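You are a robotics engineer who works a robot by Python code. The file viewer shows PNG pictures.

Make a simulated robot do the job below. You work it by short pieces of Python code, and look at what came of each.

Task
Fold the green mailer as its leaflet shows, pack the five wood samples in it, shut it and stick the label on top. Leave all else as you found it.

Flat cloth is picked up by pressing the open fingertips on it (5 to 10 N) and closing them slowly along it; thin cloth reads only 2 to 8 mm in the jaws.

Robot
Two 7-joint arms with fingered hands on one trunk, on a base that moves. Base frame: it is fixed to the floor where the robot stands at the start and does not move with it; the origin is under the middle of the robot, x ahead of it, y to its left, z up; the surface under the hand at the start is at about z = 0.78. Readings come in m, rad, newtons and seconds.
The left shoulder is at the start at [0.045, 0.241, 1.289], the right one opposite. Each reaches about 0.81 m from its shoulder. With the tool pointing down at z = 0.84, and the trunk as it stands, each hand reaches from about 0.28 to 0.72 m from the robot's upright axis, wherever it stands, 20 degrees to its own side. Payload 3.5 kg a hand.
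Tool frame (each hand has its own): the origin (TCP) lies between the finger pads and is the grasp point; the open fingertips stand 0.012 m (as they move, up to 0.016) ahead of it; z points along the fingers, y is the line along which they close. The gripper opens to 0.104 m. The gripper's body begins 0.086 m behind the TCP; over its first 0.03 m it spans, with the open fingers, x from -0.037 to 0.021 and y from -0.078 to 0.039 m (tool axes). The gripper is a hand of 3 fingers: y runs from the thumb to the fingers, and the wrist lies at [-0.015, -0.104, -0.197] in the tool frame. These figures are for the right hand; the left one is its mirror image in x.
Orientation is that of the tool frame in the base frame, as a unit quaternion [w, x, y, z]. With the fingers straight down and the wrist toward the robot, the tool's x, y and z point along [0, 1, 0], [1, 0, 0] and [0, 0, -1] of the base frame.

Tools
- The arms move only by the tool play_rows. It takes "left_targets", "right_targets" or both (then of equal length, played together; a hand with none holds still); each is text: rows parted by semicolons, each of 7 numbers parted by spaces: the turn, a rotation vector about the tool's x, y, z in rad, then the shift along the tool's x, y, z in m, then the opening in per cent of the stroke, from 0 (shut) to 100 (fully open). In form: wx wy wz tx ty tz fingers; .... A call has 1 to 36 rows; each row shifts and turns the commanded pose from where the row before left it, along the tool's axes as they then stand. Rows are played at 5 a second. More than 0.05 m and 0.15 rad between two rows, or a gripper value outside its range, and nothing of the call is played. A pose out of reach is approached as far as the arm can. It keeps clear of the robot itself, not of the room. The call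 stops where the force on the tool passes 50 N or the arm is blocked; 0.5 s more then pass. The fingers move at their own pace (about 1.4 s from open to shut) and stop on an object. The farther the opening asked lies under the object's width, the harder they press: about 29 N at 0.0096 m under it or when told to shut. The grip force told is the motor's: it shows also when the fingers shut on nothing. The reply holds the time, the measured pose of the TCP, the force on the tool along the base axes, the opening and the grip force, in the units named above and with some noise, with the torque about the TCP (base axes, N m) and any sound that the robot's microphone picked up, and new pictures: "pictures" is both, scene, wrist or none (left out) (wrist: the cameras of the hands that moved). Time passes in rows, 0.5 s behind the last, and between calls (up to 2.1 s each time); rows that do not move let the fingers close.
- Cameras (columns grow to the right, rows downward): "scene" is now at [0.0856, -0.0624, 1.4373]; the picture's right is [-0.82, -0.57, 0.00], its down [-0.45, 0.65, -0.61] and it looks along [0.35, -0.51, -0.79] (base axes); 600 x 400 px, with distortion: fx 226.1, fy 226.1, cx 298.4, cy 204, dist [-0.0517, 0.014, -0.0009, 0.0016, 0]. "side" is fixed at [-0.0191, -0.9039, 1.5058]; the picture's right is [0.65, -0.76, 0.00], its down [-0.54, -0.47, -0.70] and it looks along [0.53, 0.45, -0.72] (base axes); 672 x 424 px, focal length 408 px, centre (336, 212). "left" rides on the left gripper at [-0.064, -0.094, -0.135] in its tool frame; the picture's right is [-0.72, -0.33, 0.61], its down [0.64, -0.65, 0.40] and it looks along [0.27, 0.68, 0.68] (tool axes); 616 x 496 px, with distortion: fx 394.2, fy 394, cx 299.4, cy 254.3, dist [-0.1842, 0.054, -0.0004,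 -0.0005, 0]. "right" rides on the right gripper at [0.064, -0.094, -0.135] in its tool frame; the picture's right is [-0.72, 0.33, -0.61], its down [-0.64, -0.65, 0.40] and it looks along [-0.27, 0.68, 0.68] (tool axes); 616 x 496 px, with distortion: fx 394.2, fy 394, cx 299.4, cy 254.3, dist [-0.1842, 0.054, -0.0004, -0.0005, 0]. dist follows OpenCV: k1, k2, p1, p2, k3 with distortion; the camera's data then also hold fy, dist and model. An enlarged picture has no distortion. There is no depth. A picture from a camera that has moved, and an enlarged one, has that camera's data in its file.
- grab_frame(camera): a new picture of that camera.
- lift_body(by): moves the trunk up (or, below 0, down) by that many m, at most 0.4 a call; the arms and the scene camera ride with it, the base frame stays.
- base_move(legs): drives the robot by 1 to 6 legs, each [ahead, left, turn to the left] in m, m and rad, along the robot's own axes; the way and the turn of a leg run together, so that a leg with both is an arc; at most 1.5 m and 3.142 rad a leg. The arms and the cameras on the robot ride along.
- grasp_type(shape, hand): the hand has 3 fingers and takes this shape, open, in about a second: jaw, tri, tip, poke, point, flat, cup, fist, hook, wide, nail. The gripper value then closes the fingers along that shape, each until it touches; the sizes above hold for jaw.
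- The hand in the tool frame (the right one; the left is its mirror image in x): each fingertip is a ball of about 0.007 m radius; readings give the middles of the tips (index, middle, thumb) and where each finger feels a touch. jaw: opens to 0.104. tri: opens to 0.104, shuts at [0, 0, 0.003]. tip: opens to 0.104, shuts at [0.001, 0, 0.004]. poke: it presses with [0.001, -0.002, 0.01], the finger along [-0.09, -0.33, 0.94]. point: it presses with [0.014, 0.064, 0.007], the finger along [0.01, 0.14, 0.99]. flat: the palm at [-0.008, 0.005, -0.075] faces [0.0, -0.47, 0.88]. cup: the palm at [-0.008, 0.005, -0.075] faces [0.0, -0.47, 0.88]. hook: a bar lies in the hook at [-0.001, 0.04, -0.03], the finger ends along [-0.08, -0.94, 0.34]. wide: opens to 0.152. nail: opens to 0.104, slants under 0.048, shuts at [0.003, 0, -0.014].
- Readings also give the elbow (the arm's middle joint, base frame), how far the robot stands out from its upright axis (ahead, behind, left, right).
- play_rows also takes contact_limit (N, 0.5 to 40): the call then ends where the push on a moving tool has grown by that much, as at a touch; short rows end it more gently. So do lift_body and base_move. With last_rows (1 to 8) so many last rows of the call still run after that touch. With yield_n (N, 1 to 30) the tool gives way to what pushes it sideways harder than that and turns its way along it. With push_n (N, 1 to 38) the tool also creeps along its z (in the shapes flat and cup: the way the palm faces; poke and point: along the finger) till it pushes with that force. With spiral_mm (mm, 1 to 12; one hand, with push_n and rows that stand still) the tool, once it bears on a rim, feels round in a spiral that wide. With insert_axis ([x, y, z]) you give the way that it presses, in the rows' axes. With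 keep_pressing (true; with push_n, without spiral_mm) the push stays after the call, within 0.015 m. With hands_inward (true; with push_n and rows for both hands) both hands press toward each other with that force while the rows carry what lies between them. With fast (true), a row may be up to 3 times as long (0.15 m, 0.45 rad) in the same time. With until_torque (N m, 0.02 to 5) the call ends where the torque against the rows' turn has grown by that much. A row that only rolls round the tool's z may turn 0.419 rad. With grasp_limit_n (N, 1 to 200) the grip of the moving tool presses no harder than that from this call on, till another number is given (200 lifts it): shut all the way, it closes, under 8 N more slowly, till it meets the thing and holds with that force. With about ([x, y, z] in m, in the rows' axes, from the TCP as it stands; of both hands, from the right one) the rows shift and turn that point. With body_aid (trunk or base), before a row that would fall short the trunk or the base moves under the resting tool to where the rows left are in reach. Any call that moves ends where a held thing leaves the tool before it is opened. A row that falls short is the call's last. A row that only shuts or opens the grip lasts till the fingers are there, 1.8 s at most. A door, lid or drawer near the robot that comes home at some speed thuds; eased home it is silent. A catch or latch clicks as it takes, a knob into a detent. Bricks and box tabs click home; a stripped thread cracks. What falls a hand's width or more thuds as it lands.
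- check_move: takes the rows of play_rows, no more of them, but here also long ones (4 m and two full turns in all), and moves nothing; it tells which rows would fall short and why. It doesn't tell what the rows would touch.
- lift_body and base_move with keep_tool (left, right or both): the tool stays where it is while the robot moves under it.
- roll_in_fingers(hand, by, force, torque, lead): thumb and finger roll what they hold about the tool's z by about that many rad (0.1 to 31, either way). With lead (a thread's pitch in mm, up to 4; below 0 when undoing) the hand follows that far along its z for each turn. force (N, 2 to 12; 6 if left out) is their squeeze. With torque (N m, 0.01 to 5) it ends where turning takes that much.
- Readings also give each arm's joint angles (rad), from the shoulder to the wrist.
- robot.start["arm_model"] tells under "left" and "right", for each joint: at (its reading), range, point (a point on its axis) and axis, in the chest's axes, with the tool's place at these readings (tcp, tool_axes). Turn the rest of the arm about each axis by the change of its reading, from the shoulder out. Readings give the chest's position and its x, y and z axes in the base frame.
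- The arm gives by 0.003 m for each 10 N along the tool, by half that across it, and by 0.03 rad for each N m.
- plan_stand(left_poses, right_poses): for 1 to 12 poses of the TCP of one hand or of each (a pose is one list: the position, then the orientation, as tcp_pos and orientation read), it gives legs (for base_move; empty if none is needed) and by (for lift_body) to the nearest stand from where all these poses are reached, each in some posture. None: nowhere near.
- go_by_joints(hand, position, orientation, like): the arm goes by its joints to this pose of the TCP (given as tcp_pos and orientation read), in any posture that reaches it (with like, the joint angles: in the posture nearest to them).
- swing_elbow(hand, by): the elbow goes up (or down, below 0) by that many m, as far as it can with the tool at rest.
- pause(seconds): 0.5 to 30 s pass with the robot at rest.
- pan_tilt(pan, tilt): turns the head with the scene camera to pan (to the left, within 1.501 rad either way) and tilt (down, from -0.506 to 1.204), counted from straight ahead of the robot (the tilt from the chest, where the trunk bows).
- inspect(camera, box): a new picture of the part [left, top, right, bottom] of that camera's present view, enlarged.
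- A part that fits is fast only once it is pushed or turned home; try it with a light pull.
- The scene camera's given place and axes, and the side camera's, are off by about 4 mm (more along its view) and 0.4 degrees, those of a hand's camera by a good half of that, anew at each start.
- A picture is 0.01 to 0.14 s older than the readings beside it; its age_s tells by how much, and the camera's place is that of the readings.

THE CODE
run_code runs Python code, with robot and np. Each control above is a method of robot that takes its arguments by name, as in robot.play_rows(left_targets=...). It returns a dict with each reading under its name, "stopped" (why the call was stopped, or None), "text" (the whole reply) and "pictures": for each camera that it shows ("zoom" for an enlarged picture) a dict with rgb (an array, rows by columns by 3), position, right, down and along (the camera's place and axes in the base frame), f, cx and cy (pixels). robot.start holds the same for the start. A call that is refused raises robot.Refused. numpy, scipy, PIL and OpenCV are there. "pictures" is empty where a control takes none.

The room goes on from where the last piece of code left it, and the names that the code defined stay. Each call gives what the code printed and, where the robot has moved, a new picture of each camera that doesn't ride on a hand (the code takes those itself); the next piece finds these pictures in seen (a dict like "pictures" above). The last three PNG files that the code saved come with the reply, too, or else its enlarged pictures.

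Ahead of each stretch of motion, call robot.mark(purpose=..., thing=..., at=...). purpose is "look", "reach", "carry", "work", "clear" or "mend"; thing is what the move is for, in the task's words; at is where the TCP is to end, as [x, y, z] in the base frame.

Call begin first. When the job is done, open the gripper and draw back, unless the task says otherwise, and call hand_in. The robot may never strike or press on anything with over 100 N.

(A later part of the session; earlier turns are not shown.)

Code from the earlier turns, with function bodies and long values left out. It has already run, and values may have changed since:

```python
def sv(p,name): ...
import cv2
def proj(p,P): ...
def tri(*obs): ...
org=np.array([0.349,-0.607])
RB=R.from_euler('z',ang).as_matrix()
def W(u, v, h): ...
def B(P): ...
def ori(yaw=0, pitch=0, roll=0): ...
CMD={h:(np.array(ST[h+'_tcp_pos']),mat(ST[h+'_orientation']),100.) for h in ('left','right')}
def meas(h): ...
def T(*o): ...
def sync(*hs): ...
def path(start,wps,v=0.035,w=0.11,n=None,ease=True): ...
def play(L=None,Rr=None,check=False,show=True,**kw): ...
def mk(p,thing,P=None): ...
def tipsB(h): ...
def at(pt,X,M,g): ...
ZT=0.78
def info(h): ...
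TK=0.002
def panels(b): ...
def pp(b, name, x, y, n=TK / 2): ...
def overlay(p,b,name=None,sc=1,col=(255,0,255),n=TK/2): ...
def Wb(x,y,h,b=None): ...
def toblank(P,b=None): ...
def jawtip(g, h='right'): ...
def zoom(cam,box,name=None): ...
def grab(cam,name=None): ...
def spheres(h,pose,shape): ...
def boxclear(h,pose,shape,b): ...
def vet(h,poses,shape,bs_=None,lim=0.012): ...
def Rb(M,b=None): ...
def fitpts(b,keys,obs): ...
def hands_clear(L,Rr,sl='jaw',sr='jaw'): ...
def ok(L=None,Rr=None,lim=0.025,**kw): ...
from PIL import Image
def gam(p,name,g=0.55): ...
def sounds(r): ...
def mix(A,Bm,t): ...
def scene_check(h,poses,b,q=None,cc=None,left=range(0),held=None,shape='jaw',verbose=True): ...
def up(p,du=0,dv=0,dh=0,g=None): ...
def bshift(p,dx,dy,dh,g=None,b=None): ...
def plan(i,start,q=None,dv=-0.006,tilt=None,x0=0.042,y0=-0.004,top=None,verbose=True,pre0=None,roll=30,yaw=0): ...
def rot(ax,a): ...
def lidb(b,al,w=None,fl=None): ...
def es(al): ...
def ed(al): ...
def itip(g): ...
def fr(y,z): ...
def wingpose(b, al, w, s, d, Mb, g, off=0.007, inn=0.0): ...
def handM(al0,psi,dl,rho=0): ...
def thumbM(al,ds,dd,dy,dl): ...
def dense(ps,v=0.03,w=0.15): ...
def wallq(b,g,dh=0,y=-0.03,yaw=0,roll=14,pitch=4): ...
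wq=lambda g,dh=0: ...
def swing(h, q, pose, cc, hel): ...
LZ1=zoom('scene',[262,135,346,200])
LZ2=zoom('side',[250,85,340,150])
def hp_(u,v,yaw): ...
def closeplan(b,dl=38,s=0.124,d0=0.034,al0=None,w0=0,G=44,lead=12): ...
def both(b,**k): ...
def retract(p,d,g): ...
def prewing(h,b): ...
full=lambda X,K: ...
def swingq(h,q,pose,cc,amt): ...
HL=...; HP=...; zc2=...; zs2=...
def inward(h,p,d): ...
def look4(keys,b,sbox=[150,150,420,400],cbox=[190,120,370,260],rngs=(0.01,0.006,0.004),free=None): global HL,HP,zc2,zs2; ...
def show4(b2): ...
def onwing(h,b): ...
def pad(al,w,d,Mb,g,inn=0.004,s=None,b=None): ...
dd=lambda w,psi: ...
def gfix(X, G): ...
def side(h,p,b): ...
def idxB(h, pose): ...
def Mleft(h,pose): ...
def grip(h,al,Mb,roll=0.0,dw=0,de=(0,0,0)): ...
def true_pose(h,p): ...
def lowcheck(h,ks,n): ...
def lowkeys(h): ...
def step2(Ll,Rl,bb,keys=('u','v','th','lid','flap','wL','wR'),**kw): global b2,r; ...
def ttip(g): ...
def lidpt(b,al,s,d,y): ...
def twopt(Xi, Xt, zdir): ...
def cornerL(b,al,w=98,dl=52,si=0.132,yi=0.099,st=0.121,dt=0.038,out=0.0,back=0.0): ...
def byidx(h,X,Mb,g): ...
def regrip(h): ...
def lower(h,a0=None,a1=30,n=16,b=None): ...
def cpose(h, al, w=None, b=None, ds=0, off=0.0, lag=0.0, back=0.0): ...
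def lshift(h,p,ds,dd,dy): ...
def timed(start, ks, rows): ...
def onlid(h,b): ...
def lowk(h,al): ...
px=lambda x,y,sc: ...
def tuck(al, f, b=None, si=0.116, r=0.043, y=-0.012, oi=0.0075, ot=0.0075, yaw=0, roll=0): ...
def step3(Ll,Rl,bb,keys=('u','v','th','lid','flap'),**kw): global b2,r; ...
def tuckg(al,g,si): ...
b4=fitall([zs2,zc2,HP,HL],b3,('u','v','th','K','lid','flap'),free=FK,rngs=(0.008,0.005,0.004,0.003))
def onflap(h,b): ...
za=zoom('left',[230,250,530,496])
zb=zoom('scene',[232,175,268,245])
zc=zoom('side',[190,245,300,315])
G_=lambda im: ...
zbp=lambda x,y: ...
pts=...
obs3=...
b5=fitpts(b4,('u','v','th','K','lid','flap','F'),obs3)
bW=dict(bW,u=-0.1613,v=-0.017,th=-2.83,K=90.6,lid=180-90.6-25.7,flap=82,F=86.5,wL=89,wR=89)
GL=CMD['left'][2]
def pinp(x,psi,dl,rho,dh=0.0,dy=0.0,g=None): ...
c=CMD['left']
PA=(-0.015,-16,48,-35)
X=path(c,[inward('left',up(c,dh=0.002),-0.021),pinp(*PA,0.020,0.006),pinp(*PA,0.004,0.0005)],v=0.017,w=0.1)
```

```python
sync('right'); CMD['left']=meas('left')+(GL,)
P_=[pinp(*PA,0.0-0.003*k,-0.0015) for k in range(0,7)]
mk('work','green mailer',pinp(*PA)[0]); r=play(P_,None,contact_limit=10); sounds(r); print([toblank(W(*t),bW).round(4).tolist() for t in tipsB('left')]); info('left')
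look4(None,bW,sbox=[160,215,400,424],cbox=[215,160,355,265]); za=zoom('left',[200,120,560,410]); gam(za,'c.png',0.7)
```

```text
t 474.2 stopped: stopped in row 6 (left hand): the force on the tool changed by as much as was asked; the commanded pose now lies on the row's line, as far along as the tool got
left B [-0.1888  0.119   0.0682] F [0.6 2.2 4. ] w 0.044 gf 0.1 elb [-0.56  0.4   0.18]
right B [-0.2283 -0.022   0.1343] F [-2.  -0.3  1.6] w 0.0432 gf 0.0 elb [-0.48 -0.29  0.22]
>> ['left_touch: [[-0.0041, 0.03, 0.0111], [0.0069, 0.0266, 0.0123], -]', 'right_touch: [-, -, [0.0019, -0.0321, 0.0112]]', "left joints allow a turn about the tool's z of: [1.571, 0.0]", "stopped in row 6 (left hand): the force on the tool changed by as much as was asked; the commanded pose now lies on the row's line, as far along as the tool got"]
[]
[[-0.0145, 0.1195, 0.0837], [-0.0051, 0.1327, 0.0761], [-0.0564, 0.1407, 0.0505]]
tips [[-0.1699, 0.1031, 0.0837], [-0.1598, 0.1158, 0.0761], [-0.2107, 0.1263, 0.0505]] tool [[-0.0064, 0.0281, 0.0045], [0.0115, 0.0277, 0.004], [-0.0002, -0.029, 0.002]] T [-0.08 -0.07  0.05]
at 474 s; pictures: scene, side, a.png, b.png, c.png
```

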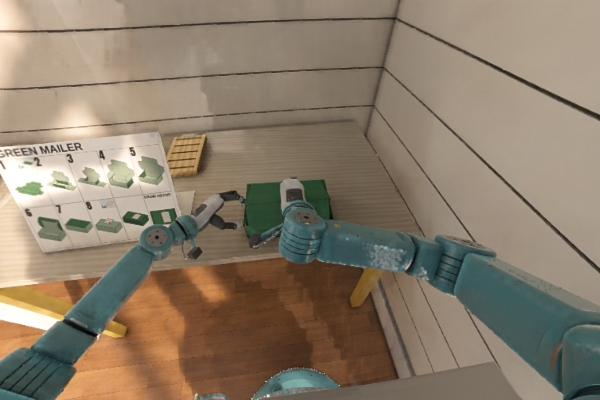

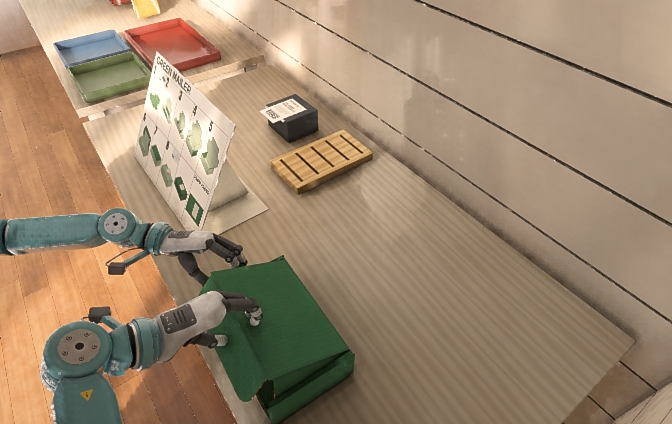

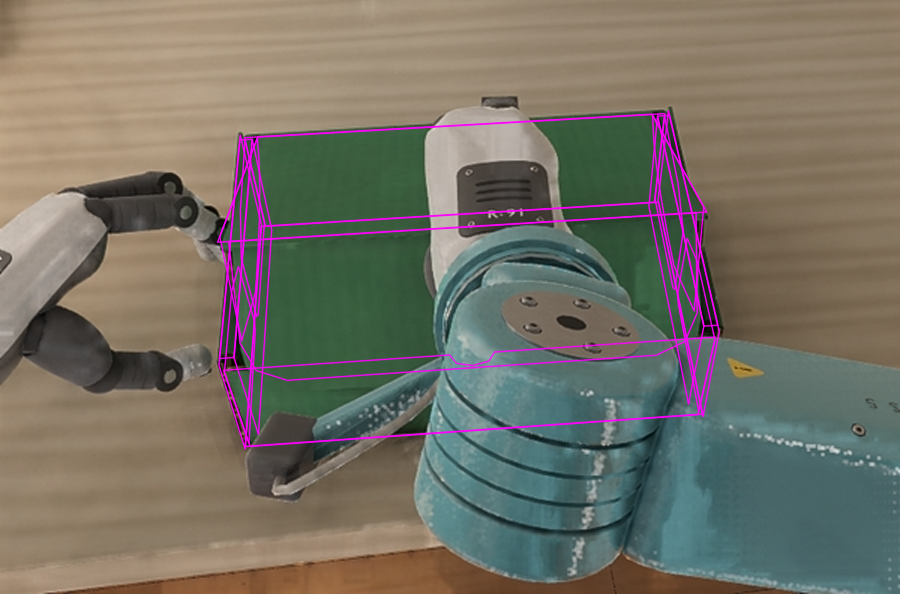

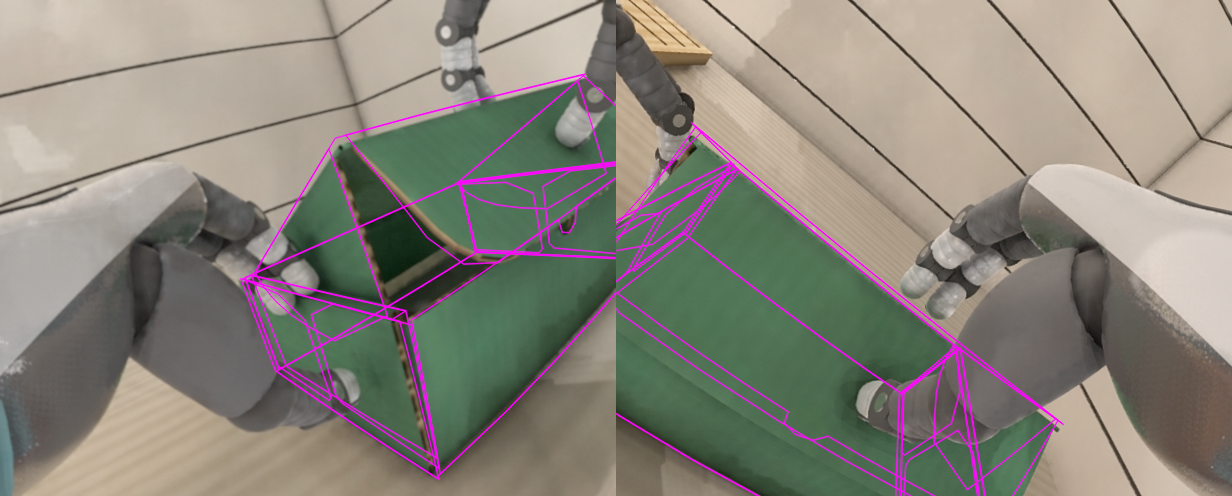

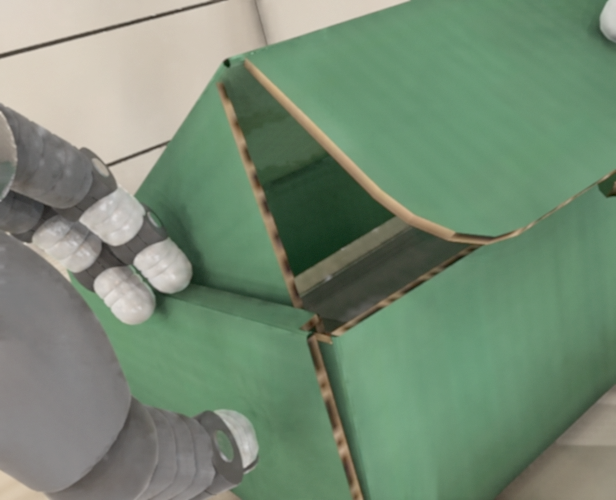

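```python
bW.update(v=-0.018)
def tuck2(al,f,g,r=0.045,y=-0.009,ot=0.0075,gap=0.008,p=None,b=None):
    b=b or bW; z0=lidb(dict(b,u=0,v=0,th=0),al,None,f); Xt=pp(z0,'flap',0.3087+r,y,TK/2-ot); D=0.015+0.104*g/100
    if p is None:
        dt=(Xt-pp(z0,'lid',0.155,y))@ed(al); p=np.degrees(np.arcsin((dt+gap)/D))-al
    return at(ttip(g),Wb(*Xt,b),Rb(ori(0,p,0),b),g),p
GT=80
for al,f in((31,62),(31,80),(31,104),(21,104)):
    p,pt=tuck2(al,f,GT); bb=lidb(bW,al,None,f); print(al,f,'pitch',round(pt,1),{k:v for k,v in boxclear('right',p,'jaw',bb).items() if v[0]<0.015},'tip',pp(dict(bb,u=0,v=0,th=0),'flap',0.378,0).round(4))
c=CMD['right']; e=tuck2(31,62,GT,ot=0.008)[0]
def thumbpath(c,e,n):
    a=c[0]+c[1]@ttip(c[2]); z=e[0]+e[1]@ttip(e[2]); o=[]
    for i in range(1,n+1):
        t=i/n; s=t*t*(3-2*t); g=c[2]+(e[2]-c[2])*min(1,i/(n-1)); o.append(at(ttip(g),a+s*(z-a),mix(c[1],e[1],s),g))
    return o
Rb_=thumbpath(c,e,11); print([round(p[2]) for p in Rb_])
H=np.linalg.inv(panels(lidb(bW,25))['lid'][0]); print('finger gap at 25deg',[round(-(H@np.r_[B(p[0]+p[1]@jawtip(p[2])),1])[2],4) for p in Rb_])
cl=CMD['left']; Lp=path(cl,[bshift(cl,0,0.001,-0.008,b=bW)],n=5)
scene_check('right',Rb_,None); hands_clear(Lp,Rb_)
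mk('mend','green mailer',e[0]); step3(Lp,Rb_,lidb(bW,31,None,62),keys=None); info('right'); print([toblank(W(*t),bW).round(4).tolist() for t in tipsB('left')])
```

```text
31 62 pitch -4.2 {'lid': (-0.0012, 'indextip'), 'flap': (-0.001, 'thumbtip')} tip [-0.1129  0.      0.1205]
31 80 pitch 0.3 {'lid': (-0.0012, 'indextip'), 'flap': (-0.0011, 'thumbtip')} tip [-0.099   0.      0.1039]
31 104 pitch 2.0 {'lid': (-0.0012, 'indextip'), 'flap': (-0.0013, 'thumbtip')} tip [-0.0738  0.      0.0899]
21 104 pitch 12.0 {'F': (0.0043, 'thumbtip'), 'lid': (-0.0012, 'middletip'), 'flap': (-0.0013, 'thumbtip')} tip [-0.0737  0.      0.0633]
[47, 51, 54, 58, 62, 65, 69, 73, 76, 80, 80]
finger gap at 25deg [np.float64(0.0135), np.float64(0.0161), np.float64(0.0182), np.float64(0.0196), np.float64(0.0203), np.float64(0.0202), np.float64(0.0194), np.float64(0.0184), np.float64(0.0173), np.float64(0.0169), np.float64(0.0161)]
  {'leaf': (0.314, 'index', 8), 'box': (9,), 'wall': (0.139, 'fore', 0), 'rack': (0.414, 'indextip', 9), 'table': (0.11, 'thumbtip', 0), 'jl': (0.33, 6, 8), 'err': (-0.0001, 0), 'step': (-0.09, 3)} q [ 1.08  0.21 -0.99  1.62  0.42 -1.68  1.02] elb [-0.44 -0.26  0.26]
 hands (0.123, 'cam', 'cam', 0)
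left sim err 0.000 leaf (0.096, 'wrist', 3) wall (0.574, 'palm', 0) table (0.075, 'fore', 4) jlim (0.92, 2, 4) elbow [-0.57  0.4   0.17] q [ 0.5   0.52 -0.6   1.45  1.77 -0.4  -0.74]
right sim err 0.000 leaf (0.312, 'palm', 10) wall (0.135, 'upper', 0) table (0.202, 'cam', 0) jlim (0.33, 6, 8) elbow [-0.44 -0.26  0.26] q [ 1.08  0.21 -0.99  1.62  0.42 -1.68  1.02]
11 rows: every row is in reach 
t 477.7 stopped: None
left B [-0.1896  0.119   0.0679] F [-1.8  1.4 15.7] w 0.043 gf 0.0 elb [-0.57  0.4   0.18]
right B [-0.2068 -0.0247  0.1397] F [0.1 0.5 1. ] w 0.0836 gf 0.1 elb [-0.44 -0.26  0.26]
>> ['left_mean force: [-2.03, 2.01, 15.6]', 'left_touch: [[-0.0011, 0.0315, 0.0119], -, -]', 'right_mean force: [-0.13, 0.22, 0.26]', 'right_touch: [-, -, [0.0001, -0.0466, 0.0093]]', "left joints allow a turn about the tool's z of: [1.396, 0.0]", "right joints allow a turn about the tool's z of: [1.571, -2.094]"]
[]
alpha 31.0
tips [[-0.1576, -0.0218, 0.1321], [-0.1584, -0.0392, 0.1324], [-0.2562, -0.023, 0.1398]] tool [[0.0055, 0.0494, 0.0039], [-0.0119, 0.0495, 0.0036], [-0.0009, -0.0493, 0.0036]] T [ 0.    0.03 -0.01]
[[-0.0138, 0.1204, 0.0842], [-0.0059, 0.1336, 0.076], [-0.0571, 0.1417, 0.05]]
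at 478 s; pictures: scene, side, a.png, b.png, c.png
```

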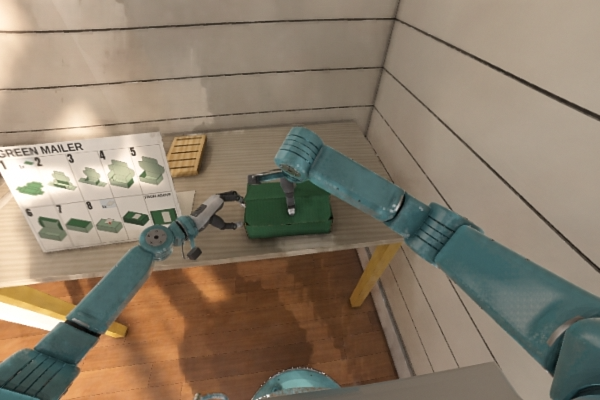

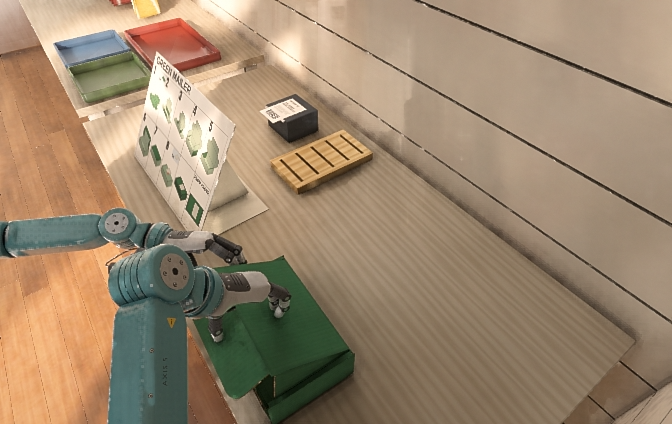

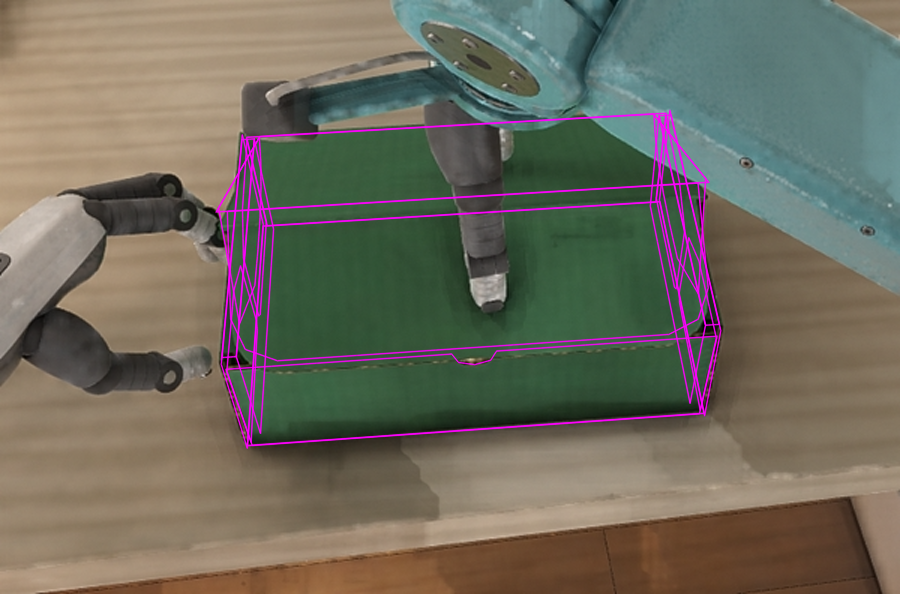

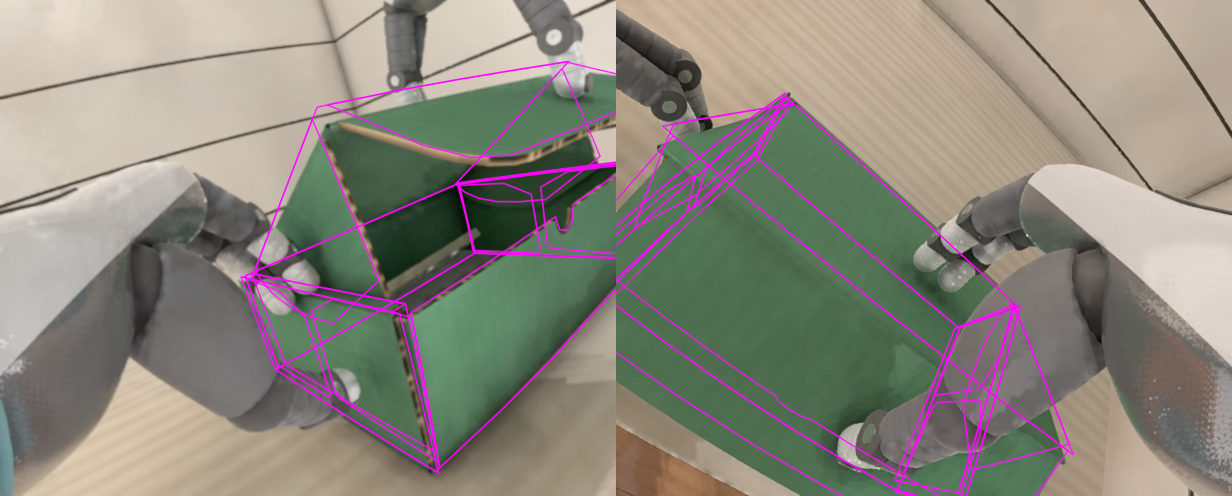

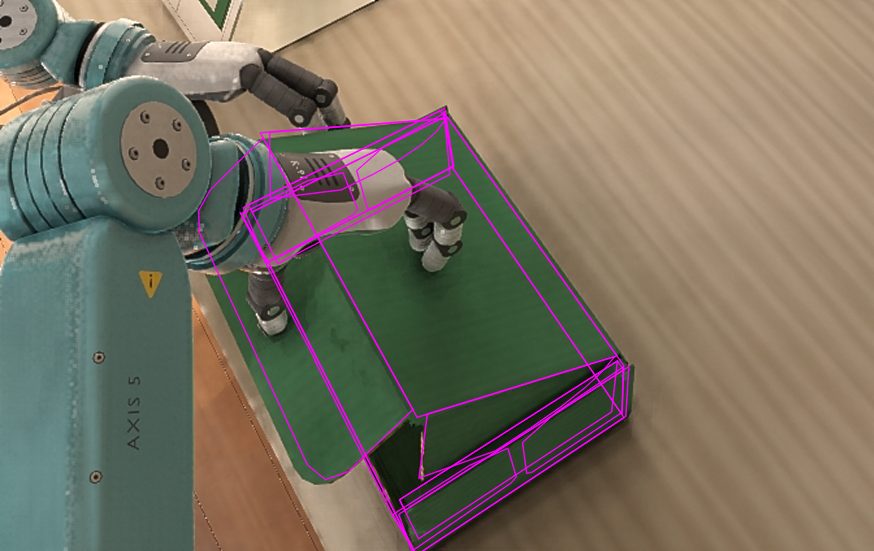

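```python
za=zoom('left',[290,80,616,343]); gam(za,'c.png',0.7)
obs=[(HL,('lid',0.3087,0.113),(328,126)),(HP,('lid',0.3087,0.113),(659-616,147)),(HP,('lid',0.3087,-0.113),(1064-616,461)),(zs2,('lid',0.3087,-0.113),px(412,421,1.3)),(zs2,('flap',0.372,-0.102),px(318,484,1.3)),(HL,('flap',0.378,0.088),(522,161)),(zc2,('flap',0.378,0.088),px(276,371,1.5))]
b5=fitpts(lidb(bW,28,None,54),('lid','flap'),obs); print(180-b5['K']-b5['lid'],onflap('right',b5)[2],onlid('right',b5).tolist())
b6=fitpts(b5,('lid','flap','K'),obs); print(180-b6['K']-b6['lid'],onflap('right',b6)[2]); overlay(za,b5,'a.png')
```

```text
{'lid': 60.8813, 'flap': 57.0686} 7.3
28.518710907775763 [ 0.0382 -0.0097 -0.0077] [[0.0916, 0.0036, -0.0119], [0.0917, 0.021, -0.0122], [0.1818, 0.0097, 0.0283]]
{'lid': 63.6456, 'flap': 54.2581, 'K': 88.6153} 5.7
27.739046924146763 [ 0.0391 -0.0097 -0.0088]
at 478 s; pictures: c.png, a.png
```

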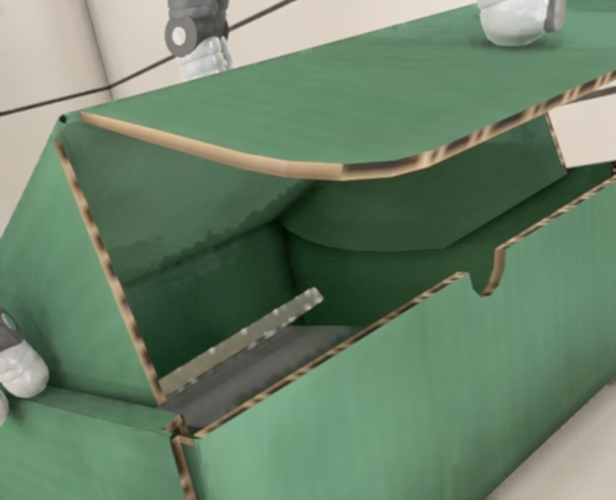

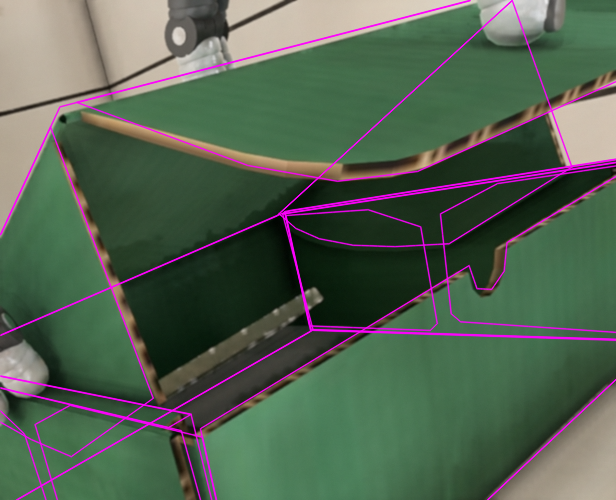

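```python
bW=dict(bW,K=89.5); YT=0.04
k0=tuck2(28,54,GT,r=0.044,y=0.0,ot=0.012,gap=0.013)[0]; k1=tuck2(28,54,GT,r=0.051,y=YT,ot=0.010,gap=0.013)[0]
ks=[tuck2(al,f,GT,r=r_,y=YT,ot=0.007,gap=0.011)[0] for al,f,r_ in((28,60,0.0505),(28.2,75,0.049),(28.6,90,0.047),(29,106,0.0455))]
Rf=timed(CMD['right'],[k0,k1]+ks,[2,5,7,10,13,16]); scene_check('right',Rf,None); hands_clear([CMD['left']],Rf)
mk('work','green mailer',Rf[-1][0]); step3(None,Rf,lidb(bW,29,None,104),keys=None); info('right'); za=zoom('left',[290,80,616,343]); overlay(za,lidb(bW,29,None,104),'c.png')
```

```text
{'leaf': (0.263, 'index', 14), 'box': (9,), 'wall': (0.17, 'fore', 0), 'rack': (0.358, 'indextip', 15), 'table': (0.101, 'thumbtip', 15), 'jl': (0.32, 6, 1), 'err': (-0.0001, 0), 'step': (-0.04, 2)} q [ 1.07  0.1  -1.12  1.49  0.2  -1.51  1.13] elb [-0.44 -0.23  0.25]
 hands (0.078, 'index', 'indextip', 7)
right sim err 0.000 leaf (0.261, 'palm', 14) wall (0.166, 'upper', 0) table (0.216, 'cam', 14) jlim (0.32, 6, 1) elbow [-0.44 -0.23  0.25] q [ 1.07  0.1  -1.12  1.49  0.2  -1.51  1.13]
16 rows: every row is in reach 
t 481.8 stopped: None
left B [-0.1892  0.1191  0.0678] F [ 0.4 -0.1 15.1] w 0.0438 gf 0.1 elb [-0.57  0.4   0.18]
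right B [-0.1822  0.0245  0.1192] F [-3.9  1.8  2.1] w 0.0851 gf 0.0 elb [-0.44 -0.22  0.25]
>> ['left_mean force: [0.24, 1.35, 15.49]', 'left_touch: [[-0.0018, 0.0305, 0.0111], -, -]', 'right_mean force: [-4.09, 0.92, 1.58]', 'right_touch: [-, -, [0.0005, -0.0435, 0.005]]', "right joints allow a turn about the tool's z of: [1.222, -1.92]"]
[]
alpha 29.0
tips [[-0.1325, 0.0276, 0.1204], [-0.1333, 0.0102, 0.1208], [-0.231, 0.0268, 0.111]] tool [[0.0055, 0.0494, 0.0039], [-0.0119, 0.0495, 0.0036], [-0.0001, -0.0494, 0.0031]] T [0.02 0.12 0.03]
at 482 s; pictures: scene, side, a.png, b.png, c.png
```

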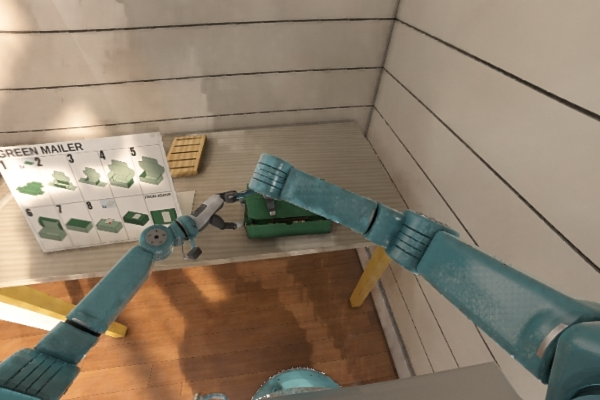

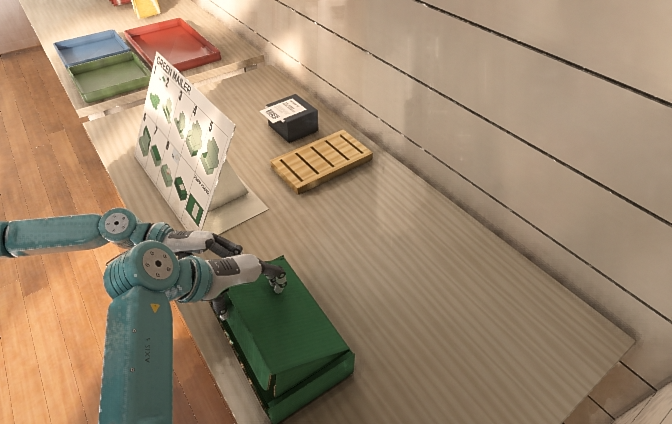

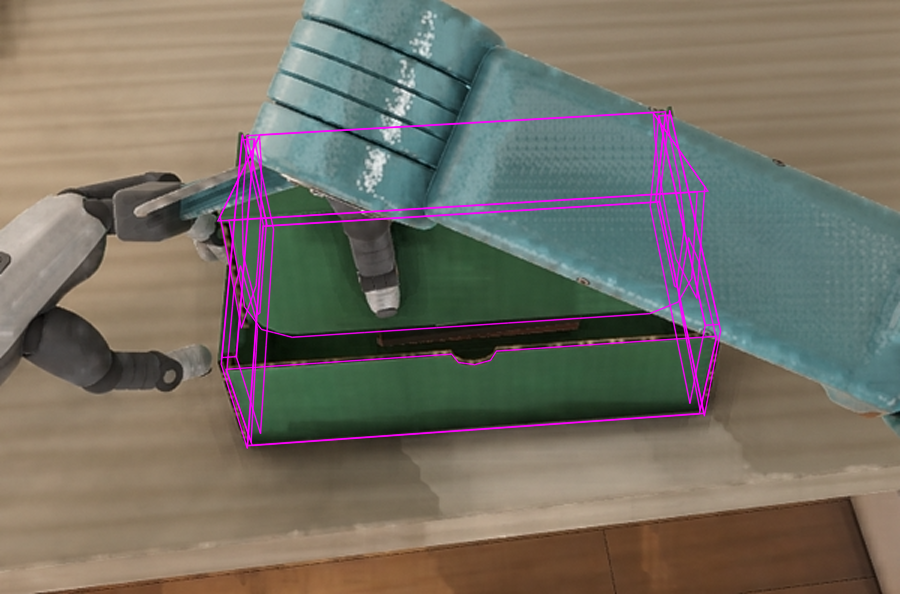

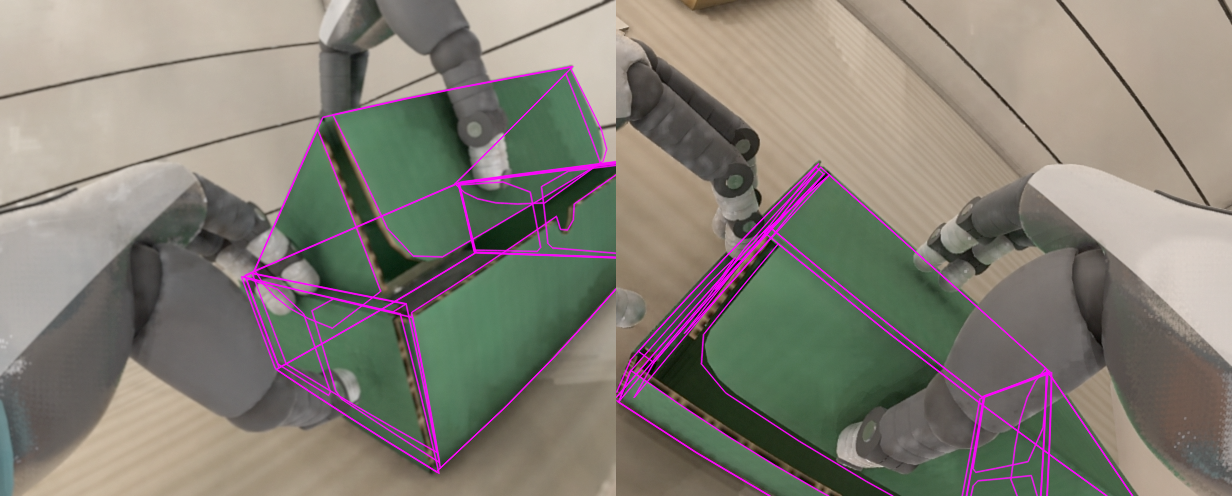

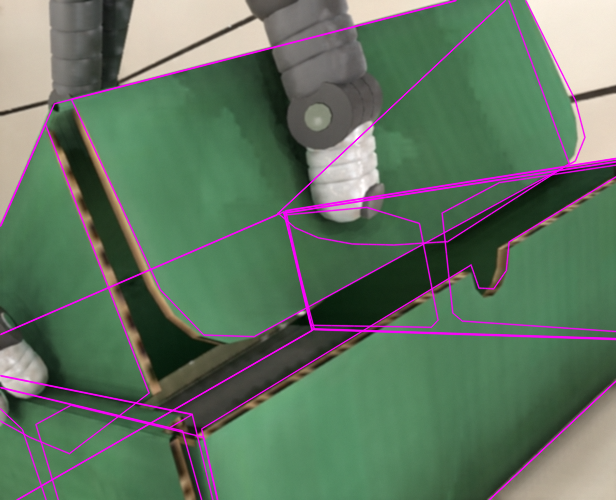

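```python
ks=[tuck2(al,f,GT,r=0.045,y=YT,ot=0.007,gap=gp)[0] for al,f,gp in((25,106,0.0085),(21.3,105,0.0075))]
Rf=path(CMD['right'],ks,n=7); bb=lidb(bW,21.3,None,103); vet('right',Rf[-1:],'jaw',bb); hands_clear([CMD['left']],Rf)
mk('work','green mailer',Rf[-1][0]); step3(None,Rf,bb,keys=None); info('right'); za=zoom('left',[290,110,616,373]); overlay(za,bb,'c.png')
```

```text
vet right {'F': (0.006, 'thumbtip', 0), 'lid': (-0.0017, 'middletip', 0), 'flap': (-0.0034, 'thumbtip', 0)}
 hands (0.075, 'indextip', 'indextip', 4)
right sim err 0.000 leaf (0.26, 'palm', 0) wall (0.194, 'upper', 5) table (0.191, 'cam', 6) jlim (0.49, 2, 0) elbow [-0.45 -0.23  0.23] q [ 1.01  0.12 -1.16  1.53  0.07 -1.47  1.18]
7 rows: every row is in reach 
t 484.3 stopped: None
left B [-0.1878  0.1198  0.0684] F [-0.5  1.2 15.2] w 0.0439 gf 0.1 elb [-0.56  0.4   0.17]
right B [-0.1869  0.0247  0.1043] F [-2.8 -1.2  2.1] w 0.0828 gf 0.0 elb [-0.44 -0.23  0.24]
>> ['left_mean force: [0.83, 1.22, 15.05]', 'left_touch: [[-0.003, 0.0295, 0.0108], -, -]', 'right_mean force: [-2.57, -0.06, 2.74]', 'right_touch: [[0.0055, 0.0452, 0.0088], [-0.0124, 0.0464, 0.0084], [0.0004, -0.0437, 0.0048]]', "right joints allow a turn about the tool's z of: [1.222, -2.269]"]
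[]
alpha 21.3
tips [[-0.1374, 0.0276, 0.11], [-0.1383, 0.0102, 0.1102], [-0.2355, 0.0271, 0.0917]] tool [[0.0055, 0.0494, 0.0039], [-0.0119, 0.0495, 0.0036], [-0.0001, -0.0502, 0.003]] T [0.05 0.05 0.  ]
at 484 s; pictures: scene, side, a.png, b.png, c.png
```

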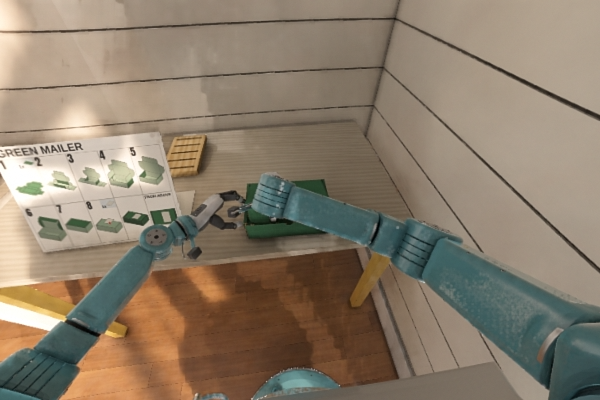

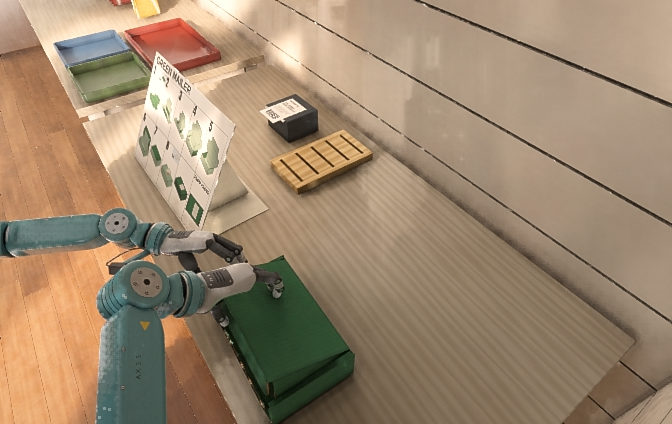

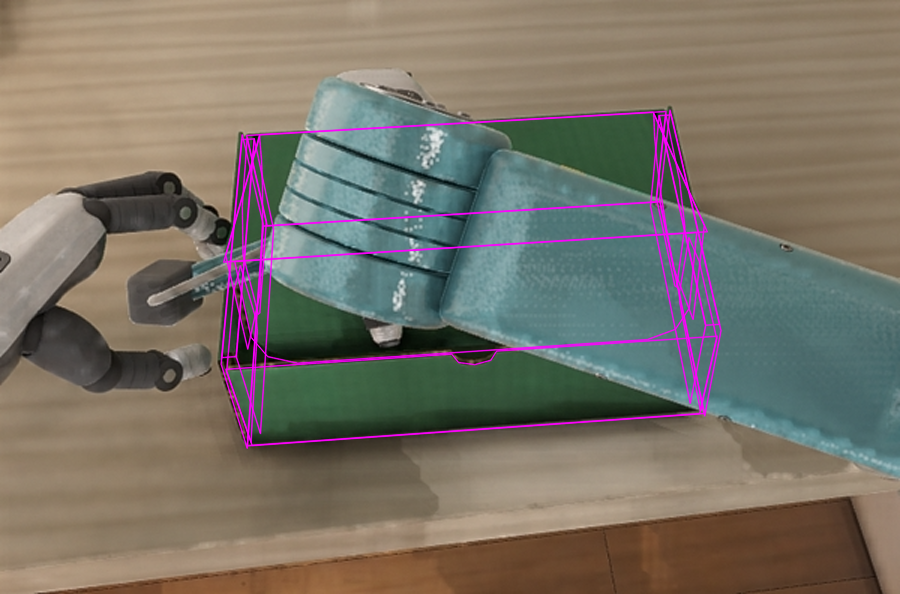

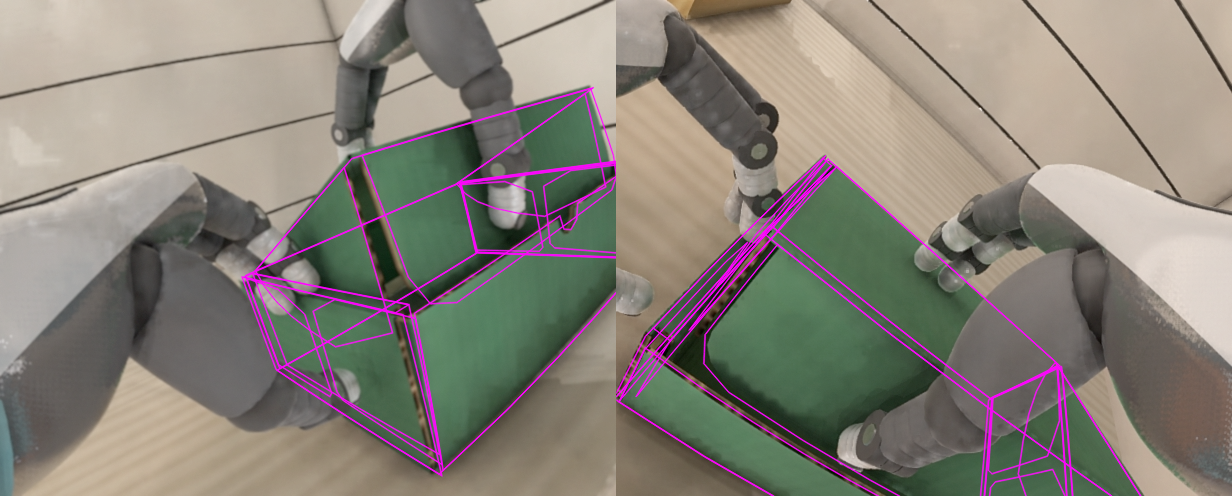

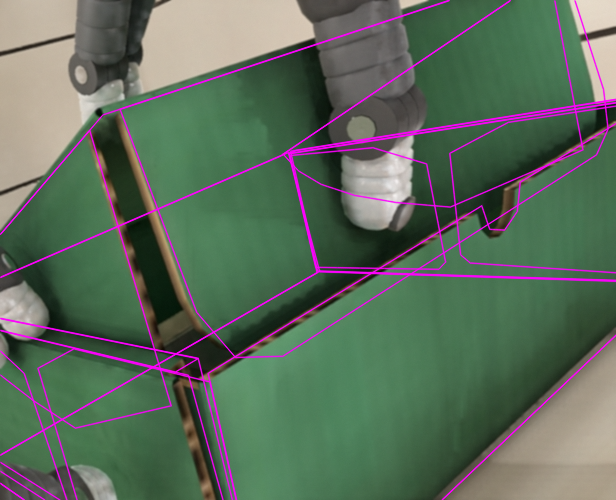

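```python
def presslid(al,s,y,gap,p,g):
    z0=lidb(dict(bW,u=0,v=0,th=0),al); return at(jawtip(g),Wb(*pp(z0,'lid',0.155+s,y,TK/2-gap),bW),Rb(ori(0,p,0),bW),g)
c=CMD['right']; Xi=c[0]+c[1]@jawtip(c[2]); o1=[at(jawtip(g),Xi,c[1],g) for g in(85,90)]
Rp=o1+timed(o1[-1],[presslid(21.3,0.085,0.03,0.011,13,90),presslid(21.3,0.132,0.0,0.011,18,80),presslid(17,0.134,0,0.0075,20,74),presslid(3,0.134,0,0.0075,27,74)],[2,6,8,14])
cl=CMD['left']; l1=bshift(cl,0,0.002,0.018,b=bW); l2=bshift(cl,-0.01,0.035,0.045,b=bW); l3=(W(-0.29,0.20,0.16),mix(cl[1],ori(-45,45,0),0.4),GL)
Lp=[cl]*2+timed(cl,[l1,l2,l3],[3,6,13])
vet('right',Rp[1:7],'jaw',lidb(bW,21.3,None,97),lim=0.006); vet('left',Lp[4:],'jaw',lidb(bW,21.3,None,97),lim=0.006); scene_check('left',Lp,None); scene_check('right',Rp,None); hands_clear(Lp,Rp)
if ok(Lp,Rp):
    mk('work','green mailer',Rp[-1][0]); r=play(Lp,Rp); sounds(r)
    if not r['stopped']:
        CMD['right']=Rp[-1]; R2=[presslid(a,0.134,0,0.0075,27,74) for a in(1.5,0,-1.5,-3,-4.5,-6)]
        r=play(None,R2,contact_limit=7); sounds(r); print([toblank(W(*t),bW).round(4).tolist() for t in tipsB('right')])
    look4(None,lidb(bW,-1,None,90),sbox=[160,215,400,424],cbox=[215,160,355,265])
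```

```text
vet right {'F': (0.0019, 'thumbtip', 0), 'lid': (-0.0016, 'middletip', 0), 'flap': (0.0014, 'thumbtip', 0)}
 vet left {'wL': (0.0024, 'indextip', 0)}
  {'leaf': (0.098, 'cuff', 0), 'box': (9,), 'wall': (0.554, 'middle', 0), 'rack': (0.295, 'middle', 0), 'table': (0.034, 'thumbtip', 0), 'jl': (0.44, 4, 14), 'err': (-0.0001, 0), 'step': (-0.09, 10)} q [ 0.17  1.06 -0.42  2.08  1.74 -0.21 -0.53] elb [-0.66  0.52  0.26]
  {'leaf': (0.263, 'index', 0), 'box': (9,), 'wall': (0.14, 'fore', 13), 'rack': (0.358, 'indextip', 0), 'table': (0.043, 'thumbtip', 15), 'jl': (0.36, 6, 7), 'err': (-0.0002, 15), 'step': (-0.08, 4)} q [ 0.83  0.32 -1.39  1.88 -0.36 -1.53  1.43] elb [-0.5  -0.29  0.19]
 hands (0.075, 'indextip', 'indextip', 0)
left sim err 0.000 leaf (0.096, 'wrist', 0) wall (0.574, 'palm', 0) table (0.075, 'fore', 0) jlim (0.44, 4, 14) elbow [-0.66  0.52  0.26] q [ 0.17  1.06 -0.42  2.08  1.74 -0.21 -0.53]
right sim err 0.000 leaf (0.261, 'palm', 0) wall (0.136, 'upper', 13) table (0.159, 'wrist', 15) jlim (0.36, 6, 7) elbow [-0.5  -0.29  0.19] q [ 0.83  0.32 -1.39  1.88 -0.36 -1.53  1.43]
16 rows: every row is in reach 
t 488.0 stopped: None
left B [-0.2892  0.2007  0.1599] F [ 0.7 -0.2  0.9] w 0.0426 gf 0.0 elb [-0.65  0.52  0.27]
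right B [-0.2543 -0.0101  0.0748] F [0.6 0.4 2.6] w 0.0774 gf 0.0 elb [-0.5  -0.29  0.19]
>> ['right_touch: [-, [-0.0105, 0.0474, 0.0121], -]', "left joints allow a turn about the tool's z of: [0.0, 0.0]", "right joints allow a turn about the tool's z of: [1.222, -1.745]"]
[]
t 489.7 stopped: stopped in row 6 (right hand): the force on the tool changed by as much as was asked; the commanded pose now lies on the row's line, as far along as the tool got
left B [-0.2895  0.2006  0.1599] F [-0.1 -0.   0.3] w 0.0426 gf 0.0 elb [-0.65  0.52  0.27]
right B [-0.2565 -0.0099  0.0641] F [ 1.1 -1.7  3.5] w 0.0767 gf 0.0 elb [-0.51 -0.29  0.19]
>> ['right_touch: [-, [-0.0111, 0.047, 0.0113], -]', "right joints allow a turn about the tool's z of: [1.222, -1.745]", "stopped in row 6 (right hand): the force on the tool changed by as much as was asked; the commanded pose now lies on the row's line, as far along as the tool got"]
[]
[[-0.0538, 0.0089, 0.0815], [-0.054, -0.008, 0.0815], [-0.1351, 0.0029, 0.0405]]
at 490 s; pictures: scene, side, a.png, b.png, c.png
```

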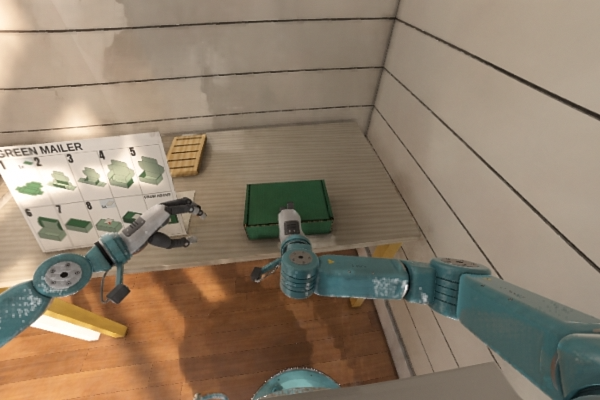

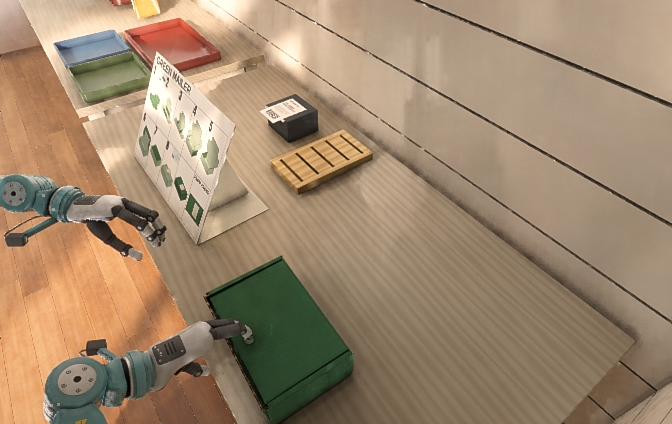

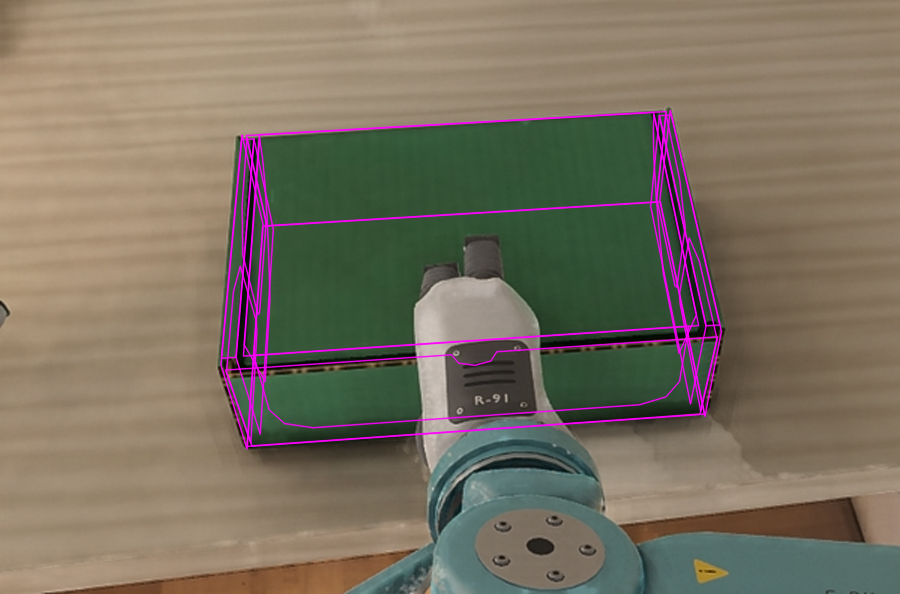

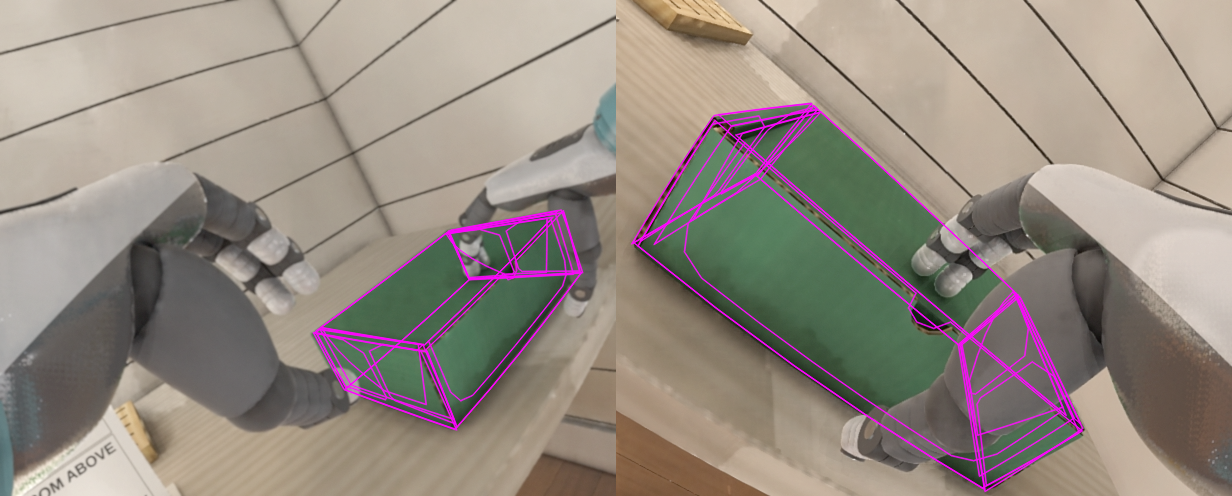

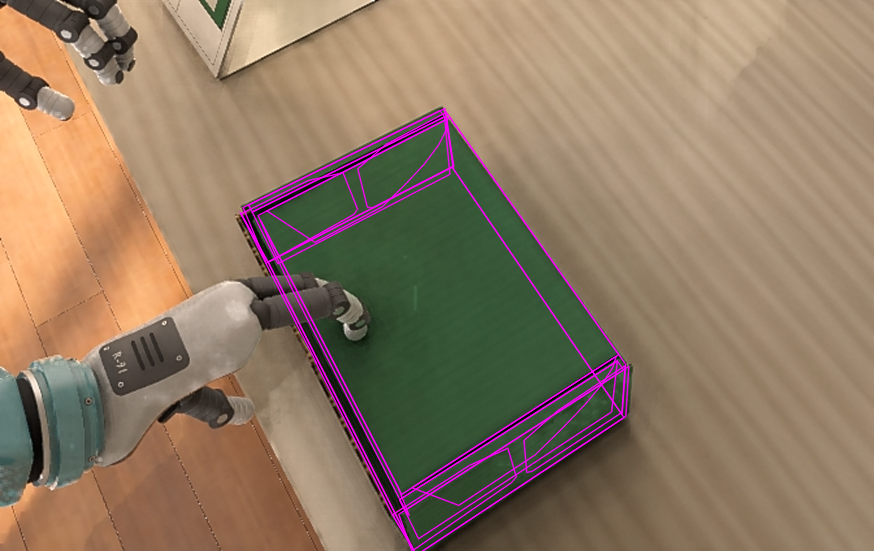

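```python
lab={'FL':((LZ1,249,142),(LZ2,318,89)),'FR':((LZ1,377,165),(LZ2,410,159)),'NR':((LZ1,322,299),(LZ2,192,248)),'NL':((LZ1,186,270),(LZ2,105,170))}
LC={}
for k,o in lab.items(): X,e=tri(*o); LC[k]=B(X); print(k,B(X).round(4),np.round(e,1))
print('bar',T((LZ1,357,264),(LZ2,269,233)),T((LZ1,335,270),(LZ2,254,238)),'block corner',T((LZ1,397,268),(LZ2,287,240)))
zl=grab('left'); 
# straighten the leaflet from the side and the head camera
def leafimg(p,v0,v1,t0,t1,sc=3000):
    a=np.array([-0.19,0.0]); e=np.array([0.147,0.264]); L=np.linalg.norm(e); e/=L
    vv,tt=np.meshgrid(np.arange(v1,v0,-1/sc),np.arange(t1,t0,-1/sc)); P=np.stack([a[0]+tt*e[0],vv,a[1]+tt*e[1]],-1).reshape(-1,3)
    uv=proj(p,(RB@P.T).T+np.array([org[0],org[1],ZT])).reshape(vv.shape+(2,)).astype(np.float32); return cv2.remap(p['rgb'],uv[...,0],uv[...,1],cv2.INTER_CUBIC)
s1=zoom('side',[150,150,235,240]); s2=zoom('scene',[85,195,190,245])
Image.fromarray(np.vstack([leafimg(s1,0.295,0.60,0.0,0.15,3600),leafimg(s2,0.295,0.60,0.0,0.15,3600)])).save('a.png'); sv(s1,'b.png')
```

```text
FL [0.2615 0.6079 0.0744] [1.7 2.2]
FR [0.2622 0.5299 0.0761] [0.9 1.2]
NR [0.1476 0.5278 0.0748] [1.4 1.7]
NL [0.1462 0.6037 0.0752] [2.7 3.3]
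bar (array([0.1805, 0.5181, 0.0744]), array([2.1, 2.6])) (array([0.1793, 0.5299, 0.0667]), array([0.9, 1.2])) block corner (array([0.1762, 0.4953, 0.0834]), array([4.1, 5.1]))
at 490 s; pictures: a.png, b.png
```

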